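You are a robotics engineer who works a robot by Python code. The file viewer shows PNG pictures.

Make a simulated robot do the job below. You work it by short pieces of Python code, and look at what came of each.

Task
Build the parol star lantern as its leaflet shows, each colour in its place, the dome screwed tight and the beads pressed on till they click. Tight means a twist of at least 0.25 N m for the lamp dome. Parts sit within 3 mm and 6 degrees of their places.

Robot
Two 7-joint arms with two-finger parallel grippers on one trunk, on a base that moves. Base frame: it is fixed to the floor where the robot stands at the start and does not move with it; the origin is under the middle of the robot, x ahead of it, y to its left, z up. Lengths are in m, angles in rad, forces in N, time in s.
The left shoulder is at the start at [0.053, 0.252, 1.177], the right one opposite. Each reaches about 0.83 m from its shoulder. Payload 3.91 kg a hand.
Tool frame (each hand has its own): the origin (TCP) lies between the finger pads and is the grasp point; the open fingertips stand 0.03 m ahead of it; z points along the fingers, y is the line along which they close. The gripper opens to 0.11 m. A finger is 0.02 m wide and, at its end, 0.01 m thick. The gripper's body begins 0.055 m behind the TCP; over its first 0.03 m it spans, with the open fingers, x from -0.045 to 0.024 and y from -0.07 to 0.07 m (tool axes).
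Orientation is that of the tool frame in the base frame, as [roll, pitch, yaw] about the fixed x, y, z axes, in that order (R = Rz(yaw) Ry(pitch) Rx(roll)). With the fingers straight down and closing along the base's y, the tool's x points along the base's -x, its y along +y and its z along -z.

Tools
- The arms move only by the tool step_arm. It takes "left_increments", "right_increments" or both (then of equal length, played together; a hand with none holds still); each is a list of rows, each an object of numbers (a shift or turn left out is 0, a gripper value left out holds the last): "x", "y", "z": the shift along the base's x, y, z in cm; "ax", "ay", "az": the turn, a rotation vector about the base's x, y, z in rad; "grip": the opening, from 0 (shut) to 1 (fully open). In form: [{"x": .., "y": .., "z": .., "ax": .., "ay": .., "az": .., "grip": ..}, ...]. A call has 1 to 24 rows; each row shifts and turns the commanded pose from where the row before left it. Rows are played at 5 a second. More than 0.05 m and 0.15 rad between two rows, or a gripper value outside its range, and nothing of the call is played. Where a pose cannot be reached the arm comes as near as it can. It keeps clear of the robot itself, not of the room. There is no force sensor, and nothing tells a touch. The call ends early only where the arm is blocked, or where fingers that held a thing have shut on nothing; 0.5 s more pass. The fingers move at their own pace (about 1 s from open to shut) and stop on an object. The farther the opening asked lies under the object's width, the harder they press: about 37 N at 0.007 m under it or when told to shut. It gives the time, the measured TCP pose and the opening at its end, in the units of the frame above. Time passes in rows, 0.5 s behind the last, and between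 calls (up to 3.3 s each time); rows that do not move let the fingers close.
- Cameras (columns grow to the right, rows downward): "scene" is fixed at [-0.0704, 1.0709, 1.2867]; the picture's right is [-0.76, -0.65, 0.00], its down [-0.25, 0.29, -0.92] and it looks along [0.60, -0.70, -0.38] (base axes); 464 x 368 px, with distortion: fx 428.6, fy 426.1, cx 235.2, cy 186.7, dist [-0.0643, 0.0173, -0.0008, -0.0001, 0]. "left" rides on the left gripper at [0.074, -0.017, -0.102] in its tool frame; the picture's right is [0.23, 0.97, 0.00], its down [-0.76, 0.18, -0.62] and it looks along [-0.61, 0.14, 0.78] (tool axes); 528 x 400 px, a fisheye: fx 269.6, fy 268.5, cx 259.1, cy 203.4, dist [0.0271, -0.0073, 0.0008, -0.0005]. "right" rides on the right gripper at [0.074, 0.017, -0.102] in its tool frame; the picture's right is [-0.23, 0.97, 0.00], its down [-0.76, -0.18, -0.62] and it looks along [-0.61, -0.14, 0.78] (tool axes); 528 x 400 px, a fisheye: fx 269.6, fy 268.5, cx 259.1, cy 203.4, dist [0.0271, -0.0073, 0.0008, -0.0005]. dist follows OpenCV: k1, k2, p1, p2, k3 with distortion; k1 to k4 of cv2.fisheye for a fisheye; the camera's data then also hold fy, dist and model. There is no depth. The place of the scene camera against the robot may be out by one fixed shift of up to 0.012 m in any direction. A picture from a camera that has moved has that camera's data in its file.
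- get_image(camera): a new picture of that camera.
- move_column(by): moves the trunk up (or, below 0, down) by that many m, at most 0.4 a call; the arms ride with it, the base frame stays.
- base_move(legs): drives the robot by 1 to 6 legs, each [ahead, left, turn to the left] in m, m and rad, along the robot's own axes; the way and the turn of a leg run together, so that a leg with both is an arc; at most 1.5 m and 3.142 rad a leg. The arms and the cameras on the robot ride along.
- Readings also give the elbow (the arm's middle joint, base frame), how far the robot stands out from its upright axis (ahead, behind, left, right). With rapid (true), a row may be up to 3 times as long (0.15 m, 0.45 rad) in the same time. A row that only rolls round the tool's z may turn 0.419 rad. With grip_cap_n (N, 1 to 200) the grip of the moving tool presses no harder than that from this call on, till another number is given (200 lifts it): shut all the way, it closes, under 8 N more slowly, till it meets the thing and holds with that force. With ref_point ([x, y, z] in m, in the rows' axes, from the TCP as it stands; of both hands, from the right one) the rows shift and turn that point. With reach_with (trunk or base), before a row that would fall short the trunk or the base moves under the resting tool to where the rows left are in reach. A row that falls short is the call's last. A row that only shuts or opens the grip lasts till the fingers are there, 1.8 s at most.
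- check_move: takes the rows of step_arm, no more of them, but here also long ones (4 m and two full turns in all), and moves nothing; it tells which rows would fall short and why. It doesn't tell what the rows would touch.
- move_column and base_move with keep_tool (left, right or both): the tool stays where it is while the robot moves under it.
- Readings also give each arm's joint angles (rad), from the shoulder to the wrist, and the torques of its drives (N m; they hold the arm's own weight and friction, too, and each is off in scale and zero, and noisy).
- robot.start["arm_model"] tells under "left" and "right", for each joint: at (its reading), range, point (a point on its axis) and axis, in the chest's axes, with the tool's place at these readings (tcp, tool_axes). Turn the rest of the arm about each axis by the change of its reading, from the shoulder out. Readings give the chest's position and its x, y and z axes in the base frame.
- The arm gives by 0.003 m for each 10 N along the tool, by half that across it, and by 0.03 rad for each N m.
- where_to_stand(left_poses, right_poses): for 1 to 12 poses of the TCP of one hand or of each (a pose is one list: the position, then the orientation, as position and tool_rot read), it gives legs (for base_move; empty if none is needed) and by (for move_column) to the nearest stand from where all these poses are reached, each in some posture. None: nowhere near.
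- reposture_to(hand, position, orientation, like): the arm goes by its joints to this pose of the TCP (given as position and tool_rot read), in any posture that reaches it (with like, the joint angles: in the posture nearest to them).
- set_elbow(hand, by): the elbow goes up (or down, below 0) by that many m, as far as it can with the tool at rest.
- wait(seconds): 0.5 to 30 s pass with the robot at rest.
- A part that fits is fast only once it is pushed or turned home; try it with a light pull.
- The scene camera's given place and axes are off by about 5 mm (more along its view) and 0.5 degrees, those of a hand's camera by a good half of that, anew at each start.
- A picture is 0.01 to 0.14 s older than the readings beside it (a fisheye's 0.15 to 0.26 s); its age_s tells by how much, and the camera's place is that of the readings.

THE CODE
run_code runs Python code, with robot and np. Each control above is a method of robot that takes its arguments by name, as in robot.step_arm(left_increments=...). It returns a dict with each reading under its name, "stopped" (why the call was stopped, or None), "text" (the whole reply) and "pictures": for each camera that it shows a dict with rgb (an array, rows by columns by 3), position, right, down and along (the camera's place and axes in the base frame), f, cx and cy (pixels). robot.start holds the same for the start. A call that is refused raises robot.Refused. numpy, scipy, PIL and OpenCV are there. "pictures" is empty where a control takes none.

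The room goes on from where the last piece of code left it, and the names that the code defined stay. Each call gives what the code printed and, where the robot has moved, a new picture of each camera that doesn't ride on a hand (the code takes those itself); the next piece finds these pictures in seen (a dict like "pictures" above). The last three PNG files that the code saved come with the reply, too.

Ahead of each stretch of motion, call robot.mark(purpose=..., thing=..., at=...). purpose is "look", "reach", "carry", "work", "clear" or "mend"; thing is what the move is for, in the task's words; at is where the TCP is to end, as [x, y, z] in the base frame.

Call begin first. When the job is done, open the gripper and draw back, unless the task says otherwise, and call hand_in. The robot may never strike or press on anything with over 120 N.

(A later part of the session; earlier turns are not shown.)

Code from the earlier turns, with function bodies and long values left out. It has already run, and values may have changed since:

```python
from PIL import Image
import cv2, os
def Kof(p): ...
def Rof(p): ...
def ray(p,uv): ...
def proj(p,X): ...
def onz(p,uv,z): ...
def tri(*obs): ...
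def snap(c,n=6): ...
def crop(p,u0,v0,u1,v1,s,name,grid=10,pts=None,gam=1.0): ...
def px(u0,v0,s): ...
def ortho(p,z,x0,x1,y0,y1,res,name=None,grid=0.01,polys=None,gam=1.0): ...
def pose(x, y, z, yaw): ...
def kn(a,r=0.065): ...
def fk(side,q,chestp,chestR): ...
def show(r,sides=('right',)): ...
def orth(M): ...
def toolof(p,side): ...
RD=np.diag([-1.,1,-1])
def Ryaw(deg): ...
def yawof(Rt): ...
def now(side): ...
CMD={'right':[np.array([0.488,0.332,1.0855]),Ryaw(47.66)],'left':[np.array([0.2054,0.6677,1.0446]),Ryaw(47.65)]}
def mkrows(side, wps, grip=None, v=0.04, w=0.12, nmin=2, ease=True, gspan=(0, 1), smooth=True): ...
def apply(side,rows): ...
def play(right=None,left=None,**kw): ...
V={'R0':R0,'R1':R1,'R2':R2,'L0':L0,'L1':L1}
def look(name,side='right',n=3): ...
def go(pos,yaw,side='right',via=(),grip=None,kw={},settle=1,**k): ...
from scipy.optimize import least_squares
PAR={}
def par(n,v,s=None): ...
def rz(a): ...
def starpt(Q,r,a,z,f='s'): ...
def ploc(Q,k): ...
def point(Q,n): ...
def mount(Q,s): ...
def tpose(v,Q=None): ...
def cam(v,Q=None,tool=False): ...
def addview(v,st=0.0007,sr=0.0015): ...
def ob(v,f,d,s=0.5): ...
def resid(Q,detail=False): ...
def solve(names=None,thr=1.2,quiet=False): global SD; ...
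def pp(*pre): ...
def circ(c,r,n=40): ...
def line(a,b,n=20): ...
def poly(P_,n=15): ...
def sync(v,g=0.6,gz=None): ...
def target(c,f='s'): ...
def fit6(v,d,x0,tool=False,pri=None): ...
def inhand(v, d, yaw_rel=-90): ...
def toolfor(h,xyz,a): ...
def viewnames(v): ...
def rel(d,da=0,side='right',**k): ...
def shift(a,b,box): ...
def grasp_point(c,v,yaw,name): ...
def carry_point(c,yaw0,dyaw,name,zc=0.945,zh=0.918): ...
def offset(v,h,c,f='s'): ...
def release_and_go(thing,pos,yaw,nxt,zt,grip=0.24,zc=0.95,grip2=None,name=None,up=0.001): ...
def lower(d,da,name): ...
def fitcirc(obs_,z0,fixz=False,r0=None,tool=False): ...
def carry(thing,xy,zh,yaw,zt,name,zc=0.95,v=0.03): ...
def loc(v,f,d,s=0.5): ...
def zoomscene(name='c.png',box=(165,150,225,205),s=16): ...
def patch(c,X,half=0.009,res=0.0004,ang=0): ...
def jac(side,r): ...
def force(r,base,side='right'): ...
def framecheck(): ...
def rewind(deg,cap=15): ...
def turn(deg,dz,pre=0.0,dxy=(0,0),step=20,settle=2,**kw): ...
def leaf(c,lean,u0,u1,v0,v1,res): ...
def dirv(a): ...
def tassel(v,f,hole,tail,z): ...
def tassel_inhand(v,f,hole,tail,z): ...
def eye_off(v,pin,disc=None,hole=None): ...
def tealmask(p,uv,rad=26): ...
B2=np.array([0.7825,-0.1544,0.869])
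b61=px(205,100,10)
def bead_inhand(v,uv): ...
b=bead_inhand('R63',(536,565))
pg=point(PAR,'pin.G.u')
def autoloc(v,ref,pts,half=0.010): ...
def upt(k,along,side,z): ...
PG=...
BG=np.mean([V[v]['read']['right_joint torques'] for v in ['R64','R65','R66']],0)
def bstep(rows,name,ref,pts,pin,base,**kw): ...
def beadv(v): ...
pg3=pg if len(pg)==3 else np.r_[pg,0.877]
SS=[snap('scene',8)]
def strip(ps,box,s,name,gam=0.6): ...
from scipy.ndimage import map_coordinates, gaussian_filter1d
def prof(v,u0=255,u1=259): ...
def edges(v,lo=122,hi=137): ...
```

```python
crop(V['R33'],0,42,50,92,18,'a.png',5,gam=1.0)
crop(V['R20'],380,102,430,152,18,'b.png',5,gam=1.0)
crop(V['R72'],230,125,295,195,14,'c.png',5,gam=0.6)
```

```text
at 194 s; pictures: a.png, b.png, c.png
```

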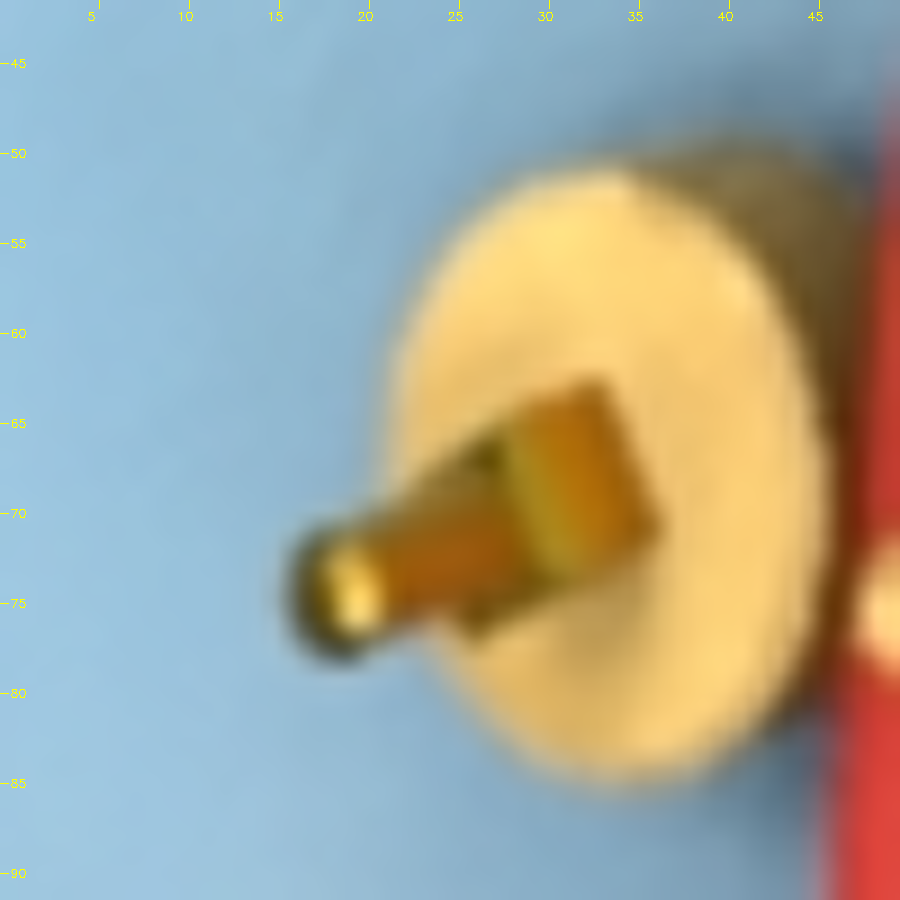

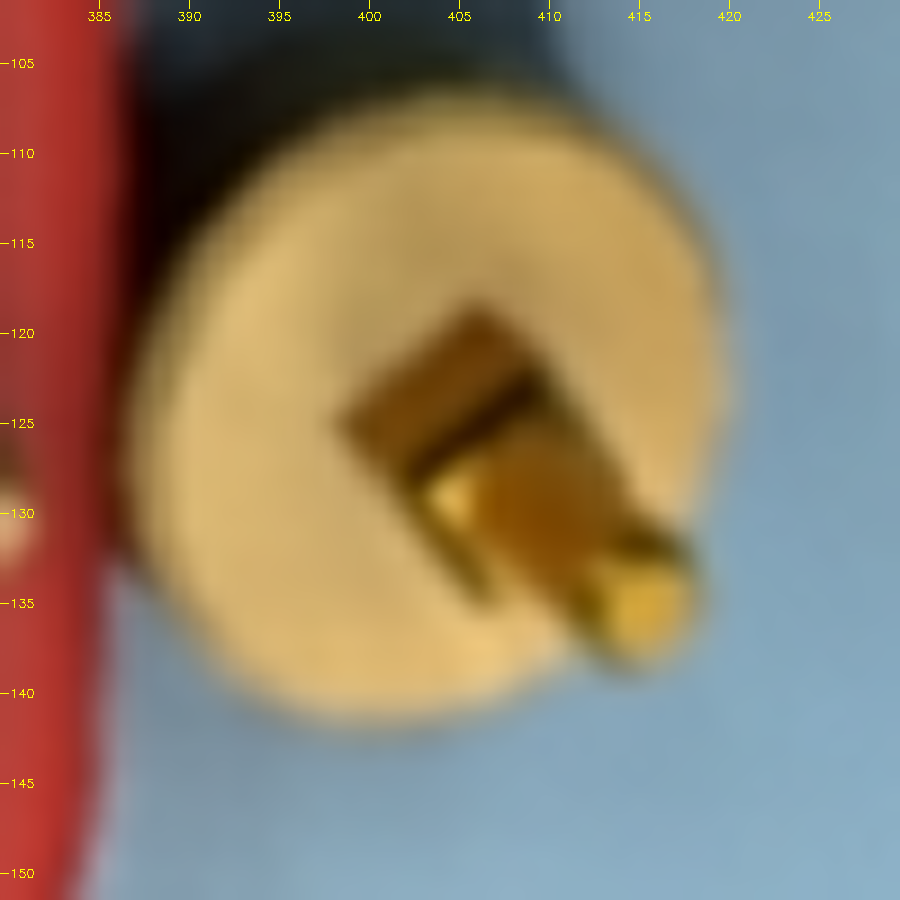

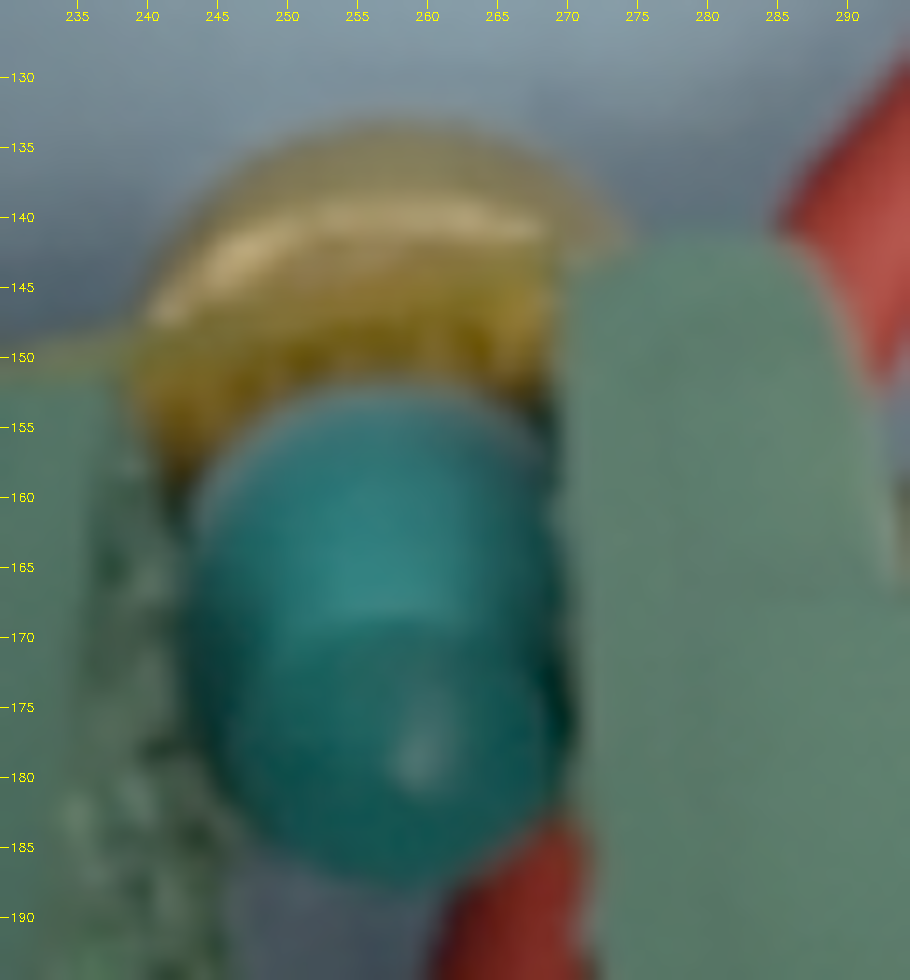

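```python
fa=px(0,42,18); fb=px(380,102,18); fc=px(230,125,14)
def zonaxis(v,uv,xy):
    c=cam(v); s=least_squares(lambda z:proj(c,np.r_[xy,z[0]])-np.array(uv),[0.87],x_scale=.001); return round(s.x[0],4),s.fun.round(1)
ca=fitcirc([('R33',fa,[(600,168),(480,208),(408,330),(388,450),(450,675),(540,770),(640,793),(740,755),(810,620),(828,480),(790,320),(700,205)])],0.861,fixz=True)
print('shank top',zonaxis('R33',fa(492,538),ca[:2]),'pin',zonaxis('R33',fa(340,595),ca[:2]))
cb=fitcirc([('R20',fb,[(470,112),(330,150),(210,260),(155,440),(190,620),(300,715),(430,725),(540,675),(715,470),(728,350),(680,200),(590,130)])],0.861,fixz=True)
print('shank top',zonaxis('R20',fb(520,492),cb[:2]),'pin',zonaxis('R20',fb(642,605),cb[:2]))
cc=fitcirc([('R72',fc,[(145,312),(198,246),(270,208),(390,190),(480,200),(545,220)])],0.861,fixz=True,r0=(ca[3]+cb[3])/2)
print('bead centre',zonaxis('R72',fc(385,634),cc[:2]),'top disc centre',zonaxis('R72',fc(405,752),cc[:2]))
c=cam('R72'); ex=CMD['right'][1][:,0]
for rr in (0.005,0.006,0.007,0.008):
    d=np.array(c['position'])[:2]-cc[:2]; d/=np.linalg.norm(d)
    print(rr,'low rim z',zonaxis('R72',fc(378,383),cc[:2]+d*rr),'top far rim z',zonaxis('R72',fc(400,885),cc[:2]-d*rr),'top near rim',zonaxis('R72',fc(395,618),cc[:2]+d*rr))
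```

```text
circle [0.5154 0.4313 0.861  0.0122] rms mm 0.16
shank top (np.float64(0.8674), array([-0.1, -0.3])) pin (np.float64(0.8757), array([0. , 0.1]))
circle [0.5127 0.4352 0.861  0.0119] rms mm 0.18
shank top (np.float64(0.867), array([-0.,  0.])) pin (np.float64(0.8761), array([-0.1,  0.1]))
circle [0.5131 0.4344 0.861  0.0121] rms mm 0.14
bead centre (np.float64(0.8764), array([0.3, 0. ])) top disc centre (np.float64(0.8849), array([-1.3, -0. ]))
0.005 low rim z (np.float64(0.8649), array([1.1, 0. ])) top far rim z (np.float64(0.8863), array([-1.1, -0. ])) top near rim (np.float64(0.8836), array([-0.4, -0. ]))
0.006 low rim z (np.float64(0.8668), array([1.1, 0. ])) top far rim z (np.float64(0.8849), array([-1.1, -0. ])) top near rim (np.float64(0.8852), array([-0.4, -0. ]))
0.007 low rim z (np.float64(0.8688), array([1.1, 0. ])) top far rim z (np.float64(0.8834), array([-1.1, -0. ])) top near rim (np.float64(0.8869), array([-0.4, -0. ]))
0.008 low rim z (np.float64(0.8707), array([1.1, 0. ])) top far rim z (np.float64(0.882), array([-1.1, -0. ])) top near rim (np.float64(0.8886), array([-0.4, -0. ]))
at 194 s; pictures: none, as the robot has not moved
```

```python
robot.mark(purpose='clear',thing='first bead',at=[0.514,0.4336,0.945])
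play(right=[{'z':-0.2},{'z':-0.12}])
p=release_and_go('first bead',(B2[0],B2[1],0.918),-71,'second bead',0.8948,grip=0.22,zc=0.945,grip2=0.28,name='R74',up=0.0005)
crop(p,205,100,305,200,10,'a.png',10)
crop(V['R61'],205,100,305,200,10,'b.png',10)
S=zoomscene('s.png',(165,160,285,240),9)
```

```text
t=194.7 right cmd [0.514  0.4336 0.8988] [  0.   0. -71.] err mm [ 0.3  1.1 -0. ] deg [0.31 0.14 0.03] gap 0.0157
   q [2.058, 0.326, -1.531, 1.597, -1.607, 1.595, 0.199] tau [17.91, 1.15, 9.24, 0.85, -0.03, 0.16, -0.16] elbow [0.6422, 0.1543, 1.0804] chest z 1.1023
t=195.5 right cmd [0.514  0.4336 0.8993] [  0.   0. -71.] err mm [ 0.5 -1.2 -1.5] deg [ 0.31  0.14 -0.02] gap 0.0249
   q [2.058, 0.33, -1.531, 1.6, -1.609, 1.593, 0.199] tau [18.5, -0.45, 9.38, 0.7, 0.21, -0.17, -0.1] elbow [0.645, 0.1534, 1.0788] chest z 1.1023
t=200.2 right cmd [ 0.7825 -0.1544  0.918 ] [  0.   0. -71.] err mm [ 0.   0.9 -0.7] deg [-0.05  0.5   0.03] gap 0.0308
   q [2.086, 1.986, -1.522, 1.845, -1.552, 1.613, -1.213] tau [0.8, -0.11, 9.52, 0.83, 0.16, -0.18, -0.05] elbow [0.5303, -0.3279, 1.0964] chest z 1.1032
R74 cam-cmd mm [ 0.8 -0.3  0.3] deg [-0.01  0.43  0.15]
at 200 s; pictures: scene, a.png, b.png, s.png
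```

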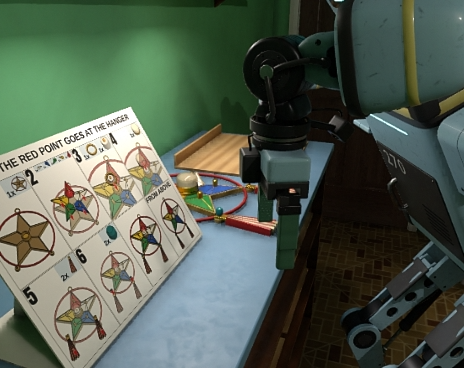

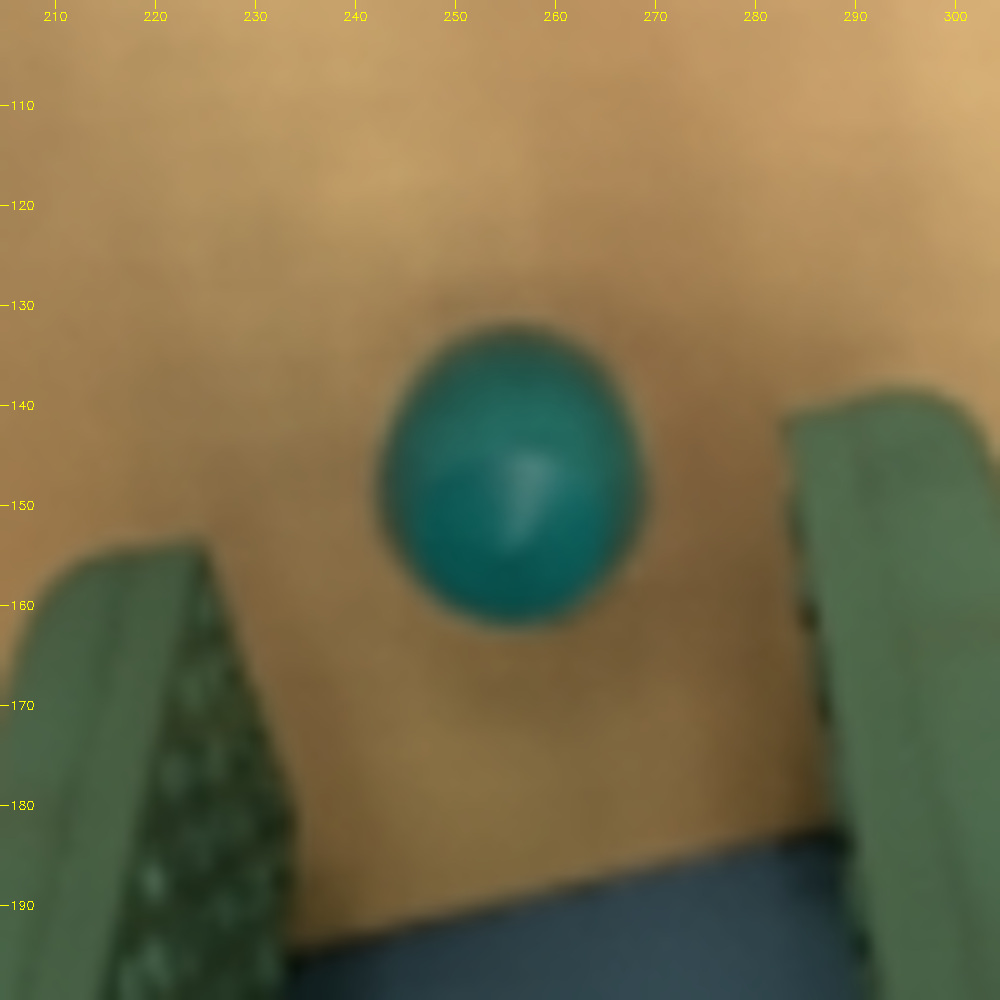

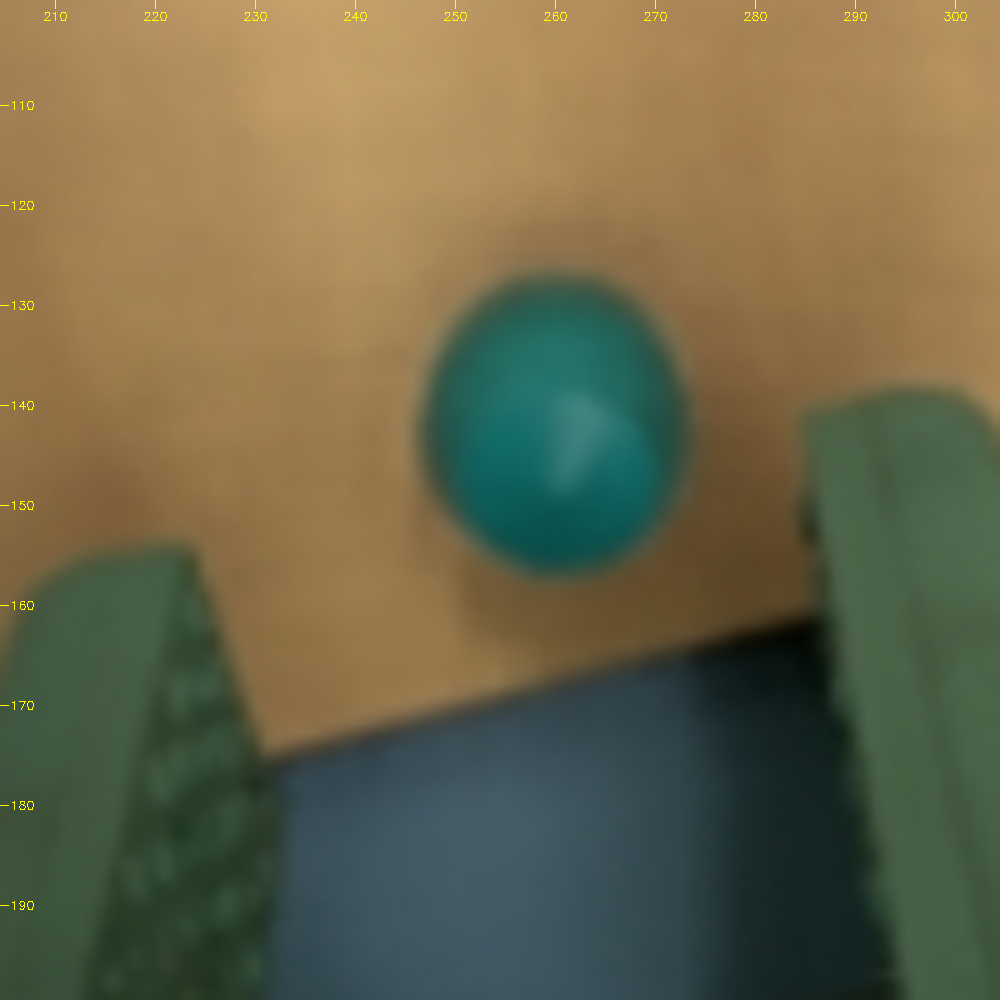

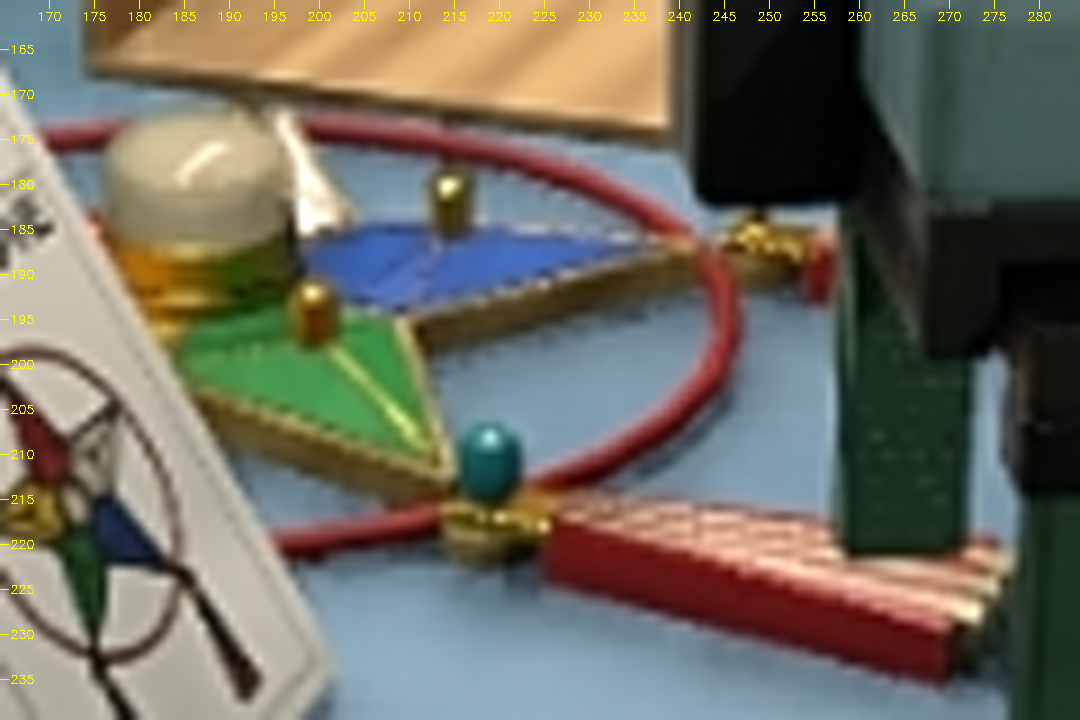

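```python
print('b1 in hand',b)
addview('R74'); X2=onz(cam('R74'),b61(512,476),0.869); t,Rt=tpose('R74'); print(X2,t,CMD['right'][0])
X1=onz(cam('R61'),b61(556,424),0.869); print(X1,tpose('R61')[0],tpose('R62')[0], onz(cam('R62'),(205+(1229-1050)/3.5-.5,100+(583-350)/3.5-.5),0.869))
```

```text
b1 in hand [ 0.0004  0.0002 -0.0262]
[ 0.7816 -0.1551  0.869 ] [ 0.7833 -0.1547  0.9183] [ 0.7825 -0.1544  0.918 ]
[ 0.7358 -0.189   0.869 ] [ 0.7344 -0.1927  0.9176] [ 0.737  -0.188   0.8952] [ 0.7358 -0.1885  0.869 ]
at 200 s; pictures: none, as the robot has not moved
```

```python
robot.mark(purpose='reach',thing='second bead',at=[0.7812,-0.1552,0.8948])
go((0.7812,-0.1552,0.8948),-71,v=0.012,settle=1)
r=play(right=[{'grip':0.0},{'x':0.0}],grip_cap_n=10)
p=look('R75'); crop(p,205,110,305,210,10,'a.png',10); print(beadv('R75'),beadv('R63'))
```

```text
t=201.3 right cmd [ 0.7812 -0.1552  0.8948] [  0.   0. -71.] err mm [-1.1  0.7 -0.2] deg [-0.01  0.39  0.03] gap 0.0308
   q [2.061, 1.993, -1.578, 1.854, -1.564, 1.534, -1.213] tau [0.89, 0.1, 9.69, 0.32, 0.31, -0.09, -0.04] elbow [0.5246, -0.3266, 1.0992] chest z 1.1032
t=202.9 right cmd [ 0.7812 -0.1552  0.8948] [  0.   0. -71.] err mm [-0.8  1.   0.1] deg [-0.01  0.39  0.03] gap 0.016
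   q [2.061, 1.991, -1.578, 1.854, -1.564, 1.534, -1.211] tau [0.94, 0.78, 9.36, 0.65, 0.23, -0.18, -0.08] elbow [0.5246, -0.3266, 1.0992] chest z 1.1032
R75 cam-cmd mm [-0.3  0.3  0.9] deg [-0.13  0.36  0.12]
(np.float64(151.2), np.float64(181.7)) (np.float64(151.3), np.float64(182.5))
at 203 s; pictures: scene, a.png
```

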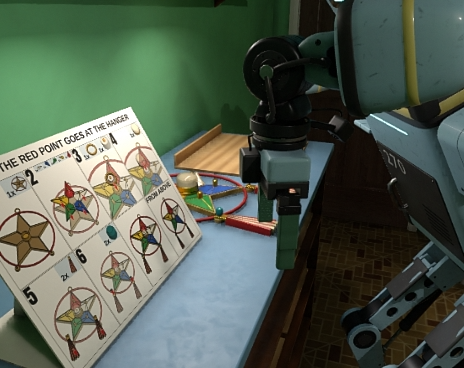

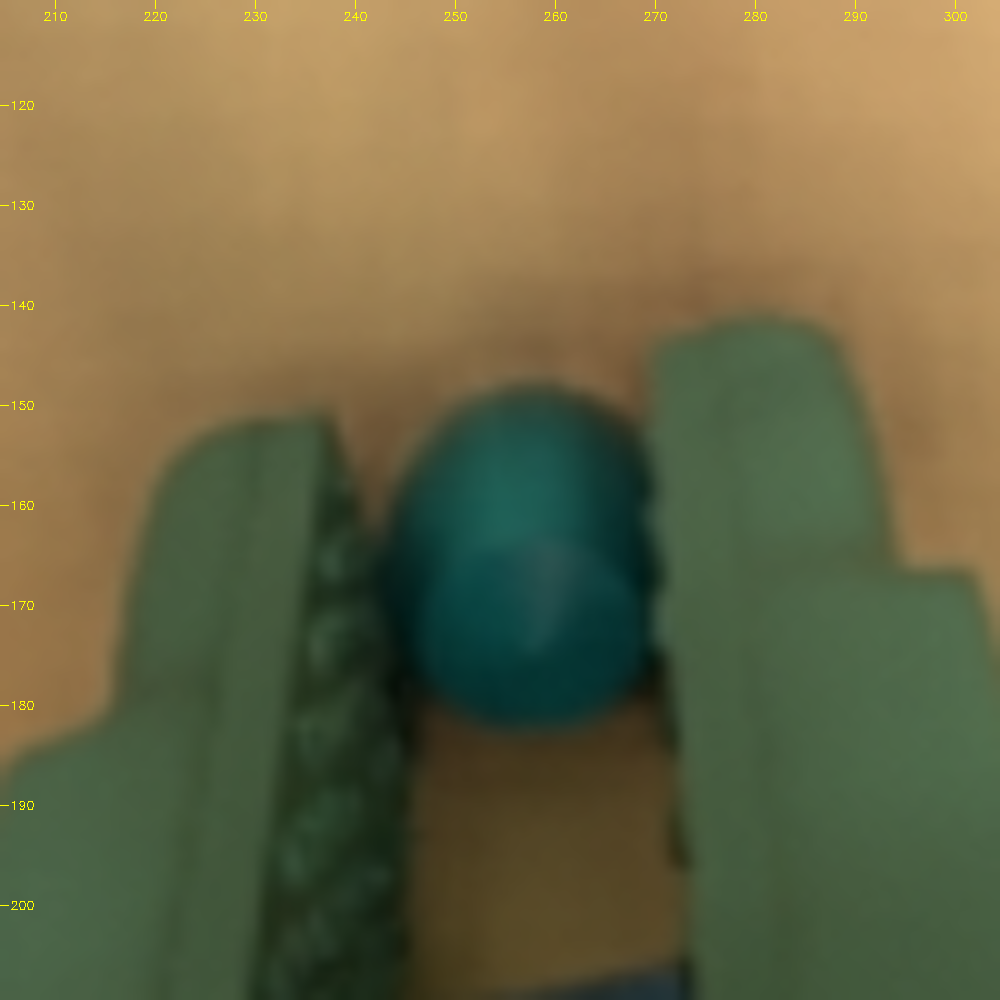

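```python
pb=point(PAR,'pin.B.u'); print(pb)
p=carry('second bead',(pb[0]-0.0008,pb[1]+0.0003),0.926,-71,0.904,'R76',zc=0.945)
crop(p,205,100,305,200,10,'a.png',10,gam=0.7); print(beadv('R76'))
crop(p,0,0,528,300,2,'b.png',50)
```

```text
[0.5747 0.2519 0.8772]
t=207.4 right cmd [0.5739 0.2522 0.926 ] [  0.   0. -71.] err mm [-0.8  0.9  0.4] deg [ 0.02  0.1  -0.02] gap 0.016
   q [2.08, 0.902, -1.464, 2.164, -1.527, 1.649, 0.192] tau [13.33, 0.71, 8.93, 0.7, 0.2, -0.24, -0.12] elbow [0.6993, -0.0274, 1.0881] chest z 1.1021
R76 cam-cmd mm [0.  0.6 0.8] deg [-0.14  0.27  0.07]
(np.float64(149.8), np.float64(182.7))
at 207 s; pictures: scene, a.png, b.png
```

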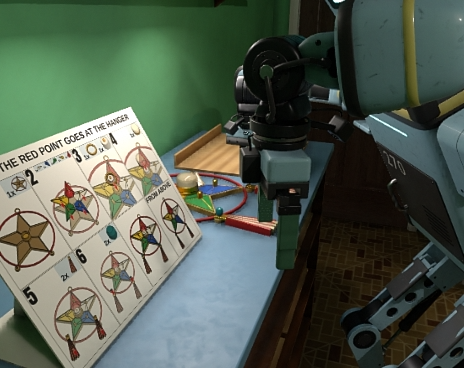

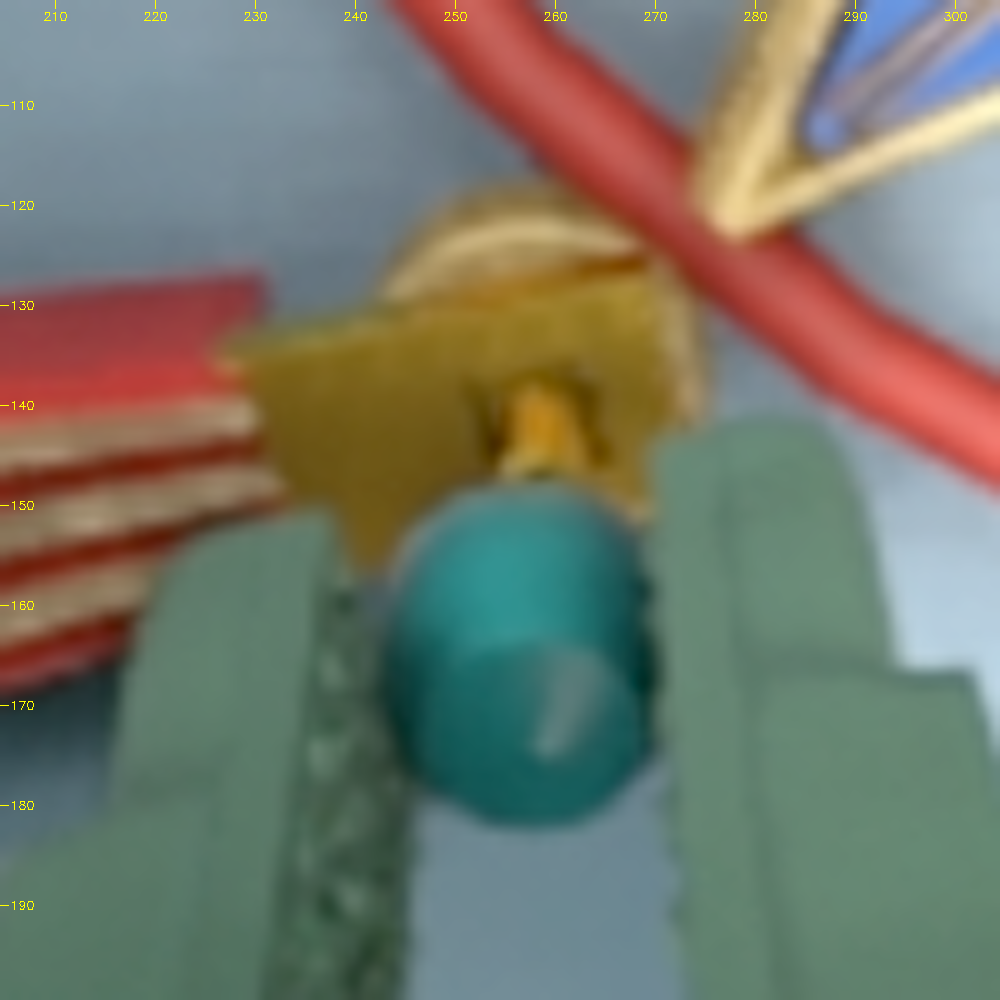

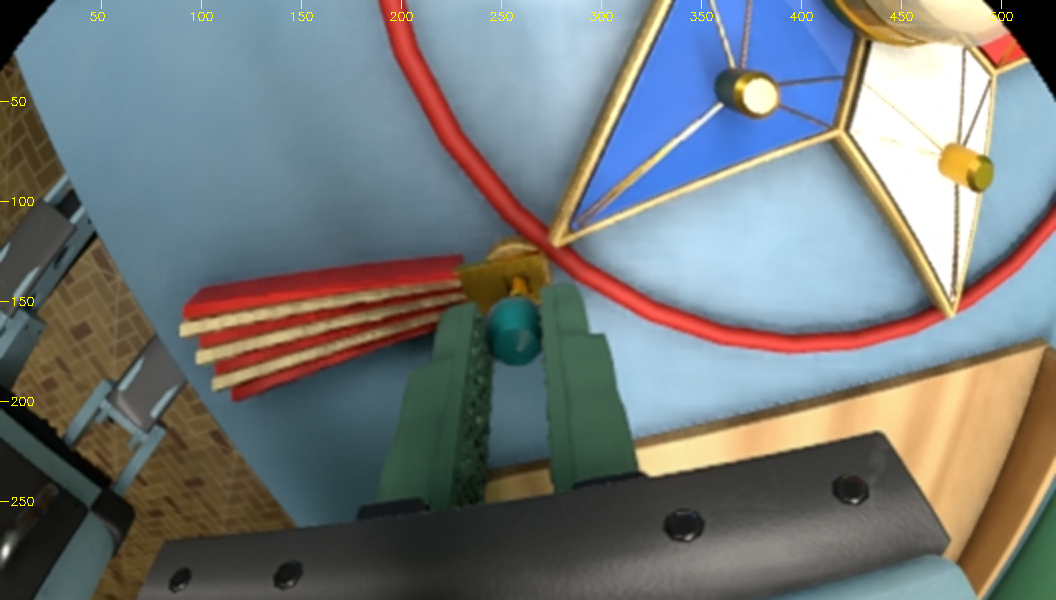

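```python
addview('R76'); BB=V['R76']['read']['right_joint torques']
cB=fitcirc([('R76',b61,[(385,296),(420,250),(470,222),(540,211),(600,220),(650,250),(692,330),(703,400)])],0.861,fixz=True)
cG=fitcirc([('R64',b61,[(330,280),(370,238),(420,213),(480,206),(540,218),(590,250),(640,320),(658,390)])],0.861,fixz=True)
t,Rt=tpose('R76'); print('tool',t)
for v,uv in (('R76',(522,654)),('R64',(524,656))):
    t,Rt=tpose(v); Xb=onz(cam(v),b61(*uv),t[2]-0.029); print(v,'bead',Xb,'in hand',((Rt@RD).T@(Xb-t)*1000).round(1))
print('hole centre B',onz(cam('R76'),b61(542,432),0.867),'G',onz(cam('R64'),b61(478,415),0.867))
print('tool when on pin G',tpose('R68_0')[0],tpose('R68_1')[0])
print(PG)
```

```text
circle [0.5737 0.2524 0.861  0.0113] rms mm 0.22
circle [0.5132 0.4339 0.861  0.0122] rms mm 0.22
tool [0.5739 0.2528 0.9268]
R76 bead [0.5734 0.2514 0.8978] in hand [  1.1  -0.8 -29. ]
R64 bead [0.5169 0.4347 0.9002] in hand [  1.3  -0.7 -29. ]
hole centre B [0.5744 0.2504 0.867 ] G [0.5135 0.4336 0.867 ]
tool when on pin G [0.5129 0.4346 0.9044] [0.5129 0.4346 0.9044]
[array([0.6327, 0.4342, 0.8663]), array([0.6683, 0.5292, 0.8663]), array([0.7055, 0.4348, 0.8663]), array([0.3883, 0.4   , 0.866 ]), array([0.4948, 0.5065, 0.853 ])]
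at 207 s; pictures: none, as the robot has not moved
```

```python
cB=fitcirc([('R76',b61,[(385,296),(420,250),(470,222),(540,211),(600,220),(650,250),(692,330),(703,400)])],0.861,fixz=True,r0=0.0121)
pinB=np.r_[(cB[:2]+[0.5744,0.2504])/2,0.877]; print(pinB)
f2=px(0,0,2); c=cam('R76')
PB=[onz(c,f2(562,238),0.8663),onz(c,f2(842,132),0.8663),onz(c,f2(952,308),0.8663),onz(c,f2(205,357),0.866),onz(c,f2(462,268),0.864)]
t,Rt=tpose('R76'); Xb=onz(c,b61(522,654),t[2]-0.029); b=(Rt@RD).T@(Xb-t)
d=(pinB-Xb)[:2]; print(d*1000)
robot.mark(purpose='carry',thing='second bead',at=[pinB[0],pinB[1],0.904])
F,bw=bstep([{'x':d[0]*100,'y':d[1]*100,'z':-0.5},{'z':-0.35},{'z':-0.15}],'R77','R76',PB,pinB,BB); print(beadv('R77'))
strip([V[v] for v in ['R65','R66','R77']],(225,110,290,200),7,'m.png')
```

```text
circle [0.5735 0.2515 0.861  0.012 ] rms mm 0.37
[0.574  0.2509 0.877 ]
[ 0.5481 -0.4266]
t=208.5 right cmd [0.5745 0.2517 0.916 ] [  0.   0. -71.] err mm [ 0.1 -0.7 -0.1] deg [-0.01  0.21  0.09] gap 0.016
   q [2.059, 0.908, -1.473, 2.166, -1.552, 1.635, 0.187] tau [14.05, 0.71, 8.79, 0.7, 0.19, -0.17, -0.07] elbow [0.7002, -0.0278, 1.0877] chest z 1.1021
force on tool [-0.1  0.3 -0.7] torque [0.   0.02 0.05]
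R77 cam-cmd mm [ 1.  -1.   0.5] deg [-0.04  0.33  0.13]
R77 5 pts res 0.21 tool [0.5746 0.2518 0.917 ] corr [-0.8  1.1  0.5]
bead bottom 0.8806 d [-0.1  0.5]
(np.float64(150.0), np.float64(182.7))
at 209 s; pictures: scene, m.png
```

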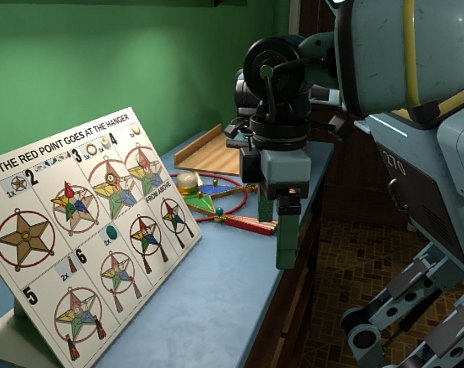

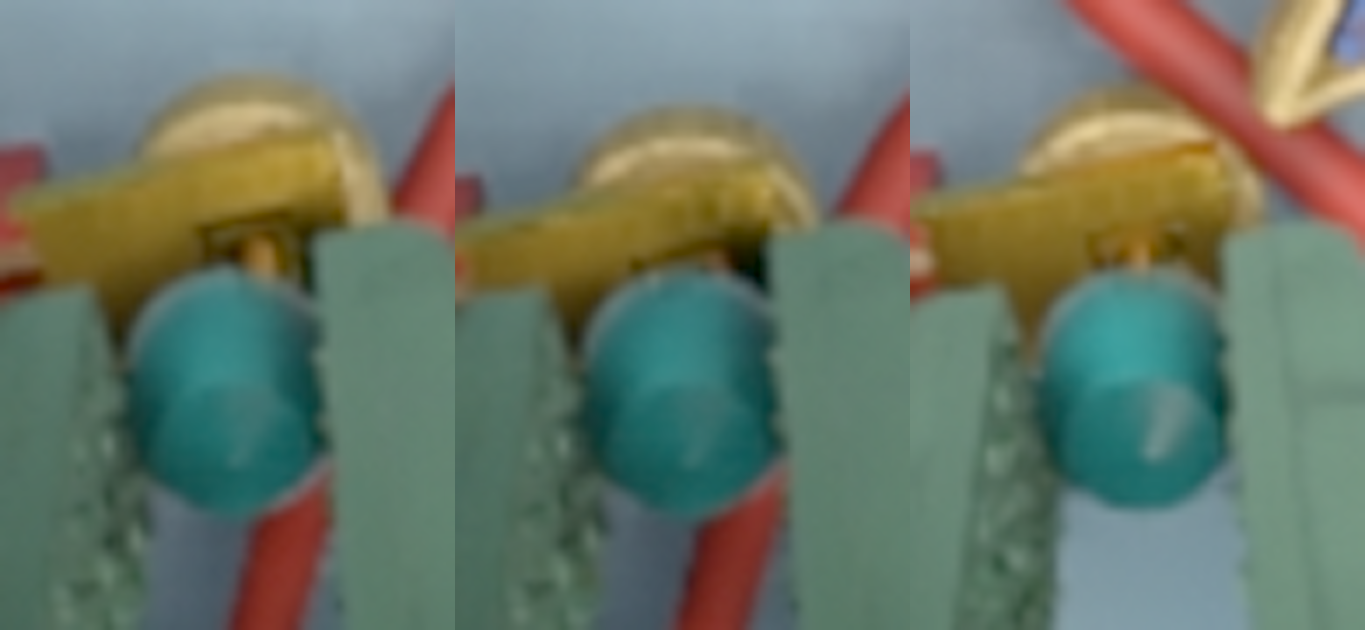

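```python
F,bw=bstep([{'y':0.03,'z':-0.3},{'z':-0.3},{'z':-0.2}],'R78','R76',PB,pinB,BB); print(beadv('R78'))
if F[2]<2.5:
    F,bw=bstep([{'z':-0.2},{'z':-0.1}],'R79','R76',PB,pinB,BB,grip_cap_n=200); print(beadv('R79'))
strip([V[v] for v in ['R68_0','R78','R79'] if v in V],(225,110,290,200),7,'m.png')
```

```text
t=209.6 right cmd [0.5745 0.252  0.908 ] [  0.   0. -71.] err mm [-0.7  1.2 -0.7] deg [-0.01  0.21 -0.02] gap 0.016
   q [2.042, 0.906, -1.482, 2.166, -1.573, 1.623, 0.187] tau [13.4, 0.78, 8.71, 0.84, 0.06, -0.2, -0.09] elbow [0.699, -0.0308, 1.0793] chest z 1.1021
force on tool [-0.2  0.1  0.5] torque [-0.03  0.08  0.03]
R78 cam-cmd mm [0.5 0.2 0.9] deg [0.04 0.26 0.17]
R78 4 pts res 0.16 tool [0.5744 0.2522 0.9091] corr [-0.6 -0.1  0.2]
bead bottom 0.8727 d [0.1 0.1]
(np.float64(149.8), np.float64(182.6))
t=210.5 right cmd [0.5745 0.252  0.905 ] [  0.   0. -71.] err mm [-0.1 -0.4  0.4] deg [0.02 0.47 0.09] gap 0.0154
   q [2.037, 0.909, -1.484, 2.168, -1.578, 1.618, 0.185] tau [13.52, 1.28, 8.52, 0.42, -0.03, 0.23, -0.08] elbow [0.701, -0.0307, 1.0775] chest z 1.1021
force on tool [-1.9  1.6  0.2] torque [0.   0.06 0.04]
R79 cam-cmd mm [-0.3 -0.4  1.3] deg [0.11 0.4  0.14]
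R79 4 pts res 0.21 tool [0.5744 0.2515 0.906 ] corr [ 0.2 -0.1 -0.3]
bead bottom 0.8696 d [0.1 0.7]
(np.float64(149.8), np.float64(182.6))
at 211 s; pictures: scene, m.png
```

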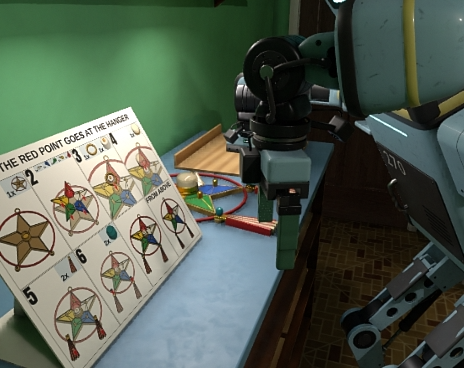

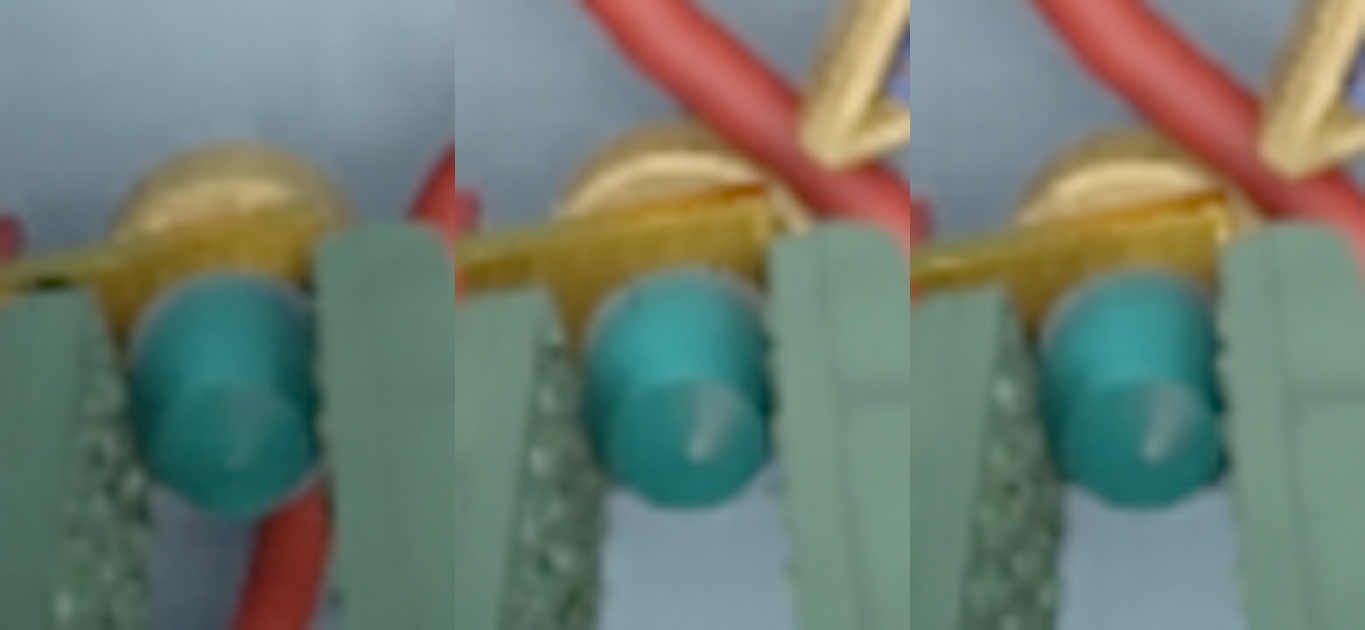

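```python
robot.mark(purpose='work',thing='second bead',at=[pinB[0],pinB[1],0.902])
F,bw=bstep([{'y':0.02,'z':-0.3},{'z':-0.25}],'R80','R76',PB,pinB,BB); print(beadv('R80'))
F,bw=bstep([{'z':-0.4},{'z':-0.4},{'z':-0.3}],'R81','R76',PB,pinB,BB); print(beadv('R81'))
for v in ['R79','R80','R81']: edges(v)
strip([V[v] for v in ['R79','R80','R81'] if v in V],(225,110,290,200),7,'m.png')
```

```text
t=211.4 right cmd [0.5745 0.2522 0.8995] [  0.   0. -71.] err mm [-1.8 -0.4  4. ] deg [0.19 0.34 0.03] gap 0.0154
   q [2.032, 0.909, -1.485, 2.166, -1.583, 1.614, 0.182] tau [11.18, 1.19, 6.39, -0.4, -0.47, 0.29, -0.08] elbow [0.701, -0.0268, 1.0768] chest z 1.1018
force on tool [-4.   0.4  8. ] torque [0.03 0.06 0.04]
R80 cam-cmd mm [ 0.2 -0.7  4.8] deg [0.2  0.49 0.23]
R80 4 pts res 0.18 tool [0.5741 0.2517 0.9041] corr [-0.6  0.2 -0.1]
bead bottom 0.8677 d [0.5 0.4]
(np.float64(149.7), np.float64(182.6))
t=212.5 right cmd [0.5745 0.2522 0.8885] [  0.   0. -71.] err mm [-2.1  0.6 10.7] deg [0.26 0.13 0.21] gap 0.0154
   q [2.023, 0.909, -1.487, 2.169, -1.597, 1.611, 0.183] tau [5.01, 1.37, 2.01, -0.59, -0.83, -0.56, -0.04] elbow [0.6997, -0.0291, 1.0755] chest z 1.1026
force on tool [-3.1 -3.8 26.1] torque [-0.07  0.1   0.08]
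R81 cam-cmd mm [-0.  -1.2 12.5] deg [0.3  0.11 0.26]
R81 4 pts res 1.84 tool [0.5735 0.2513 0.8998] corr [-1.   0.2 -1.2]
bead bottom 0.8634 d [0.9 0.8]
(np.float64(150.9), np.float64(184.3))
R79 post edge 128.6 bead low 147.3 bead top 182.1 diffs 18.7 53.5
R80 post edge 130.1 bead low 147.2 bead top 182.2 diffs 17.1 52.1
R81 post edge 130.5 bead low 148.2 bead top 183.6 diffs 17.7 53.1
at 213 s; pictures: scene, m.png
```

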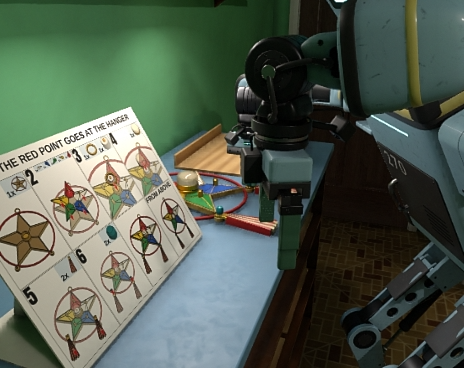

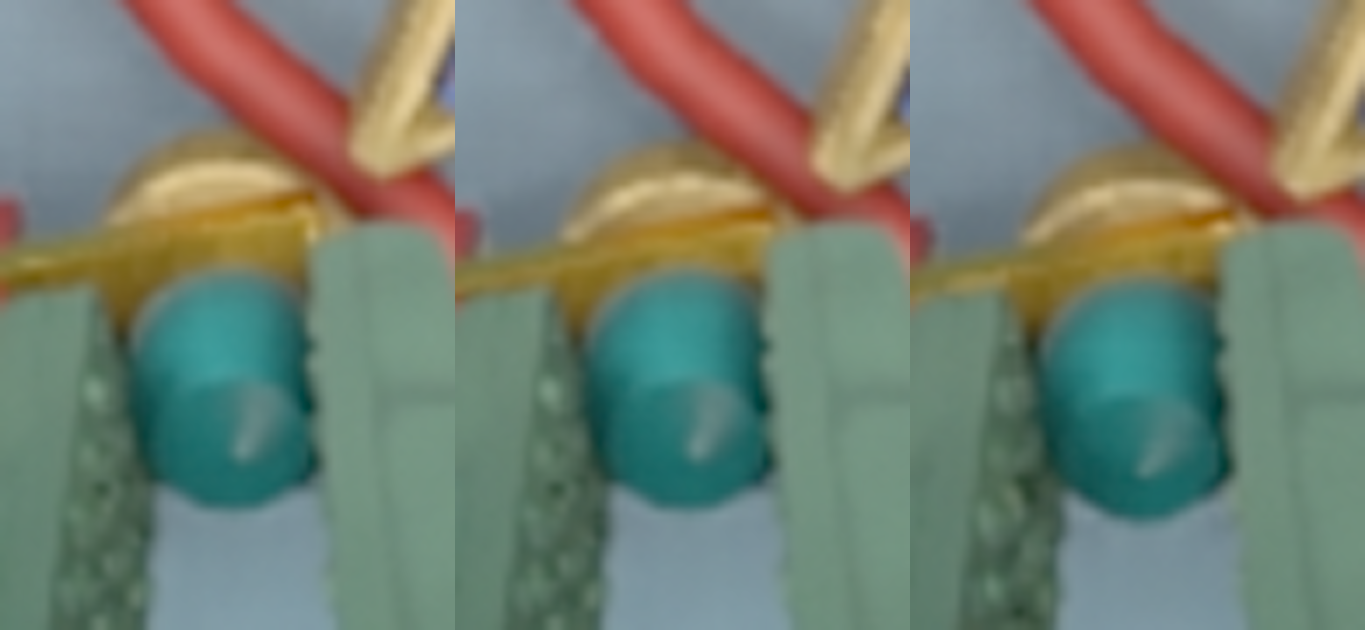

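```python
robot.mark(purpose='work',thing='second bead',at=[pinB[0],pinB[1],0.9065])
SS=[snap('scene',8)]
F,bw=bstep([{'z':0.6},{'z':0.6},{'z':0.35},{'z':0.3}],'R82','R76',PB,pinB,BB); print(beadv('R82')); SS.append(snap('scene',8))
edges('R82')
strip([V[v] for v in ['R80','R81','R82']],(225,110,290,200),7,'m.png')
strip(SS,(200,170,270,230),10,'s.png',gam=0.8)
```

```text
t=213.8 right cmd [0.5745 0.2522 0.907 ] [  0.   0. -71.] err mm [-0.1 -0.8  0.7] deg [0.02 0.47 0.09] gap 0.0153
   q [2.032, 0.908, -1.475, 2.166, -1.576, 1.627, 0.183] tau [14.49, 0.87, 9.77, 1.24, 0.26, -0.1, -0.06] elbow [0.7, -0.0318, 1.0801] chest z 1.1005
force on tool [ 0.6  1.1 -3.5] torque [-0.05  0.1   0.05]
R82 cam-cmd mm [ 0.6 -0.5  0.1] deg [-0.09  0.49  0.17]
R82 4 pts res 2.59 tool [0.5739 0.2516 0.9051] corr [-1.2 -0.1 -2. ]
bead bottom 0.8687 d [0.7 0.7]
(np.float64(152.0), np.float64(185.5))
R82 post edge 132.2 bead low 149.7 bead top 184.8 diffs 17.5 52.6
at 214 s; pictures: scene, m.png, s.png
```

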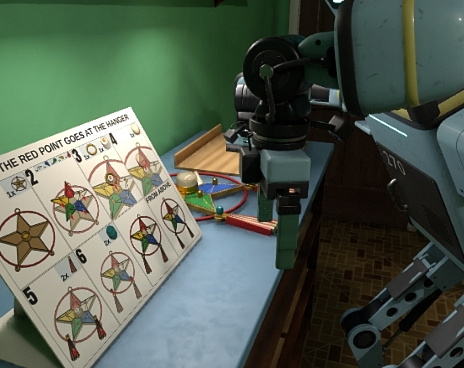

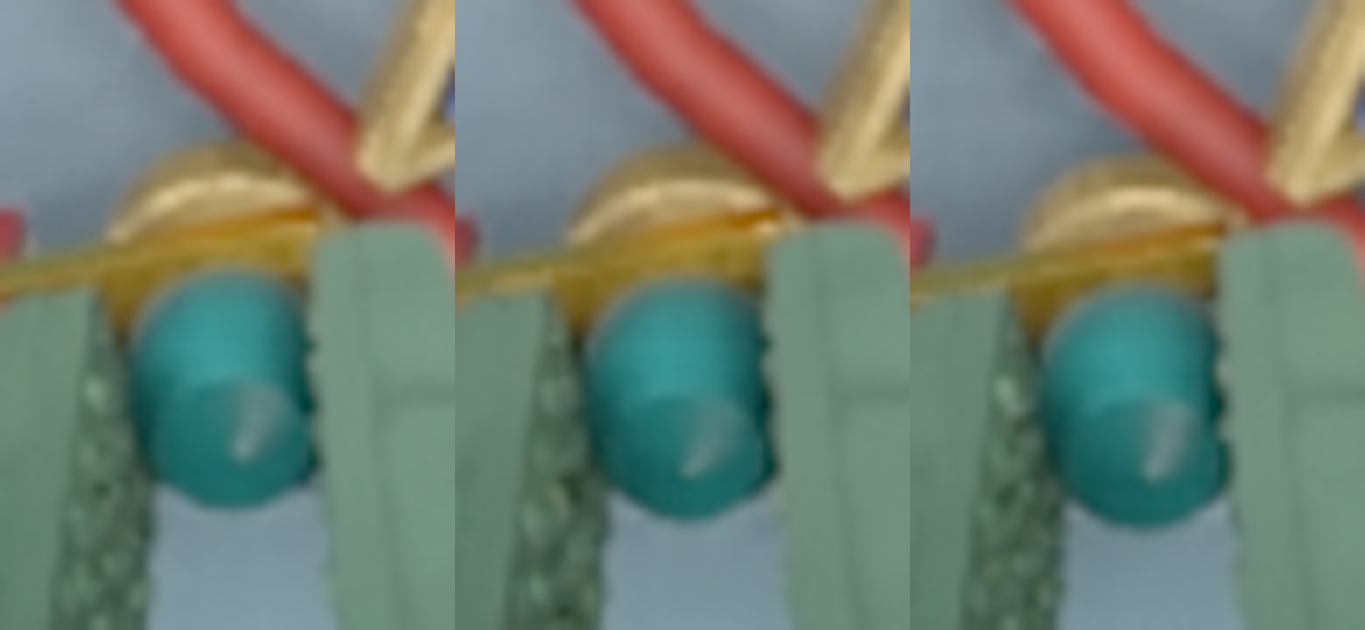

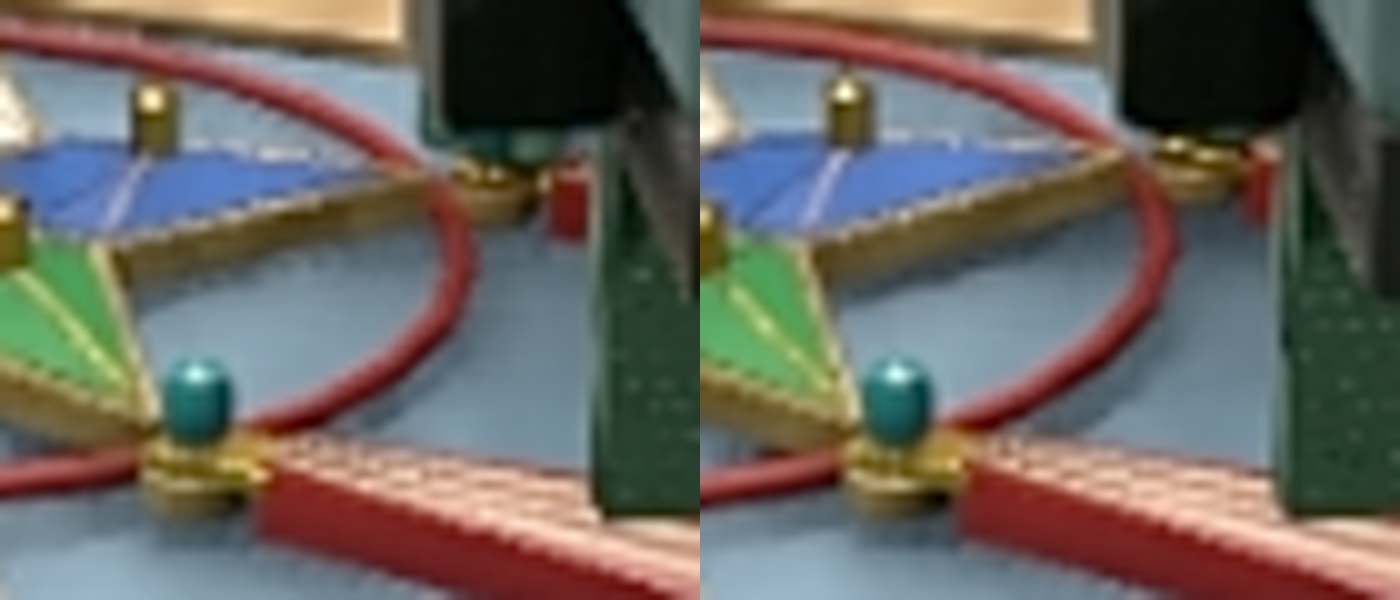

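```python
robot.mark(purpose='clear',thing='second bead',at=[0.52,0.32,1.02])
play(right=[{'z':-0.25},{'z':-0.2},{'z':-0.12},{'x':0.0},{'grip':0.22},{'x':0.0}])
c0=CMD['right'][0].copy()
r=go((0.52,0.32,1.02),-71,via=[(c0+[0,0,0.03],-71),(c0+[-0.004,0.005,0.05],-71)],v=0.03,settle=3,grip=0.7,gspan=(0.4,0.9))
p=look('R83'); crop(p,0,0,528,290,3,'a.png',50)
S=zoomscene('s.png',(165,160,285,240),9)
```

```text
t=215.3 right cmd [0.5745 0.2522 0.9013] [  0.   0. -71.] err mm [ 0.1 -0.2 -0.1] deg [-0.01  0.39  0.03] gap 0.0244
   q [2.023, 0.908, -1.478, 2.164, -1.59, 1.618, 0.182] tau [13.54, 0.04, 8.66, 1.07, 0.2, -0.2, -0.07] elbow [0.7002, -0.0276, 1.0768] chest z 1.1005
t=217.4 right cmd [0.52 0.32 1.02] [  0.   0. -71.] err mm [1.1 1.1 0. ] deg [-0.14  0.05 -0.08] gap 0.0761
   q [2.239, 0.6, -1.365, 1.967, -1.349, 1.785, 0.332] tau [15.03, 0.31, 8.93, -0.44, 0.19, -0.24, -0.11] elbow [0.6807, 0.0686, 1.14] chest z 1.101
R83 cam-cmd mm [ 0.8 -0.2  0.6] deg [-0.22  0.15  0.05]
at 217 s; pictures: scene, a.png, s.png
```

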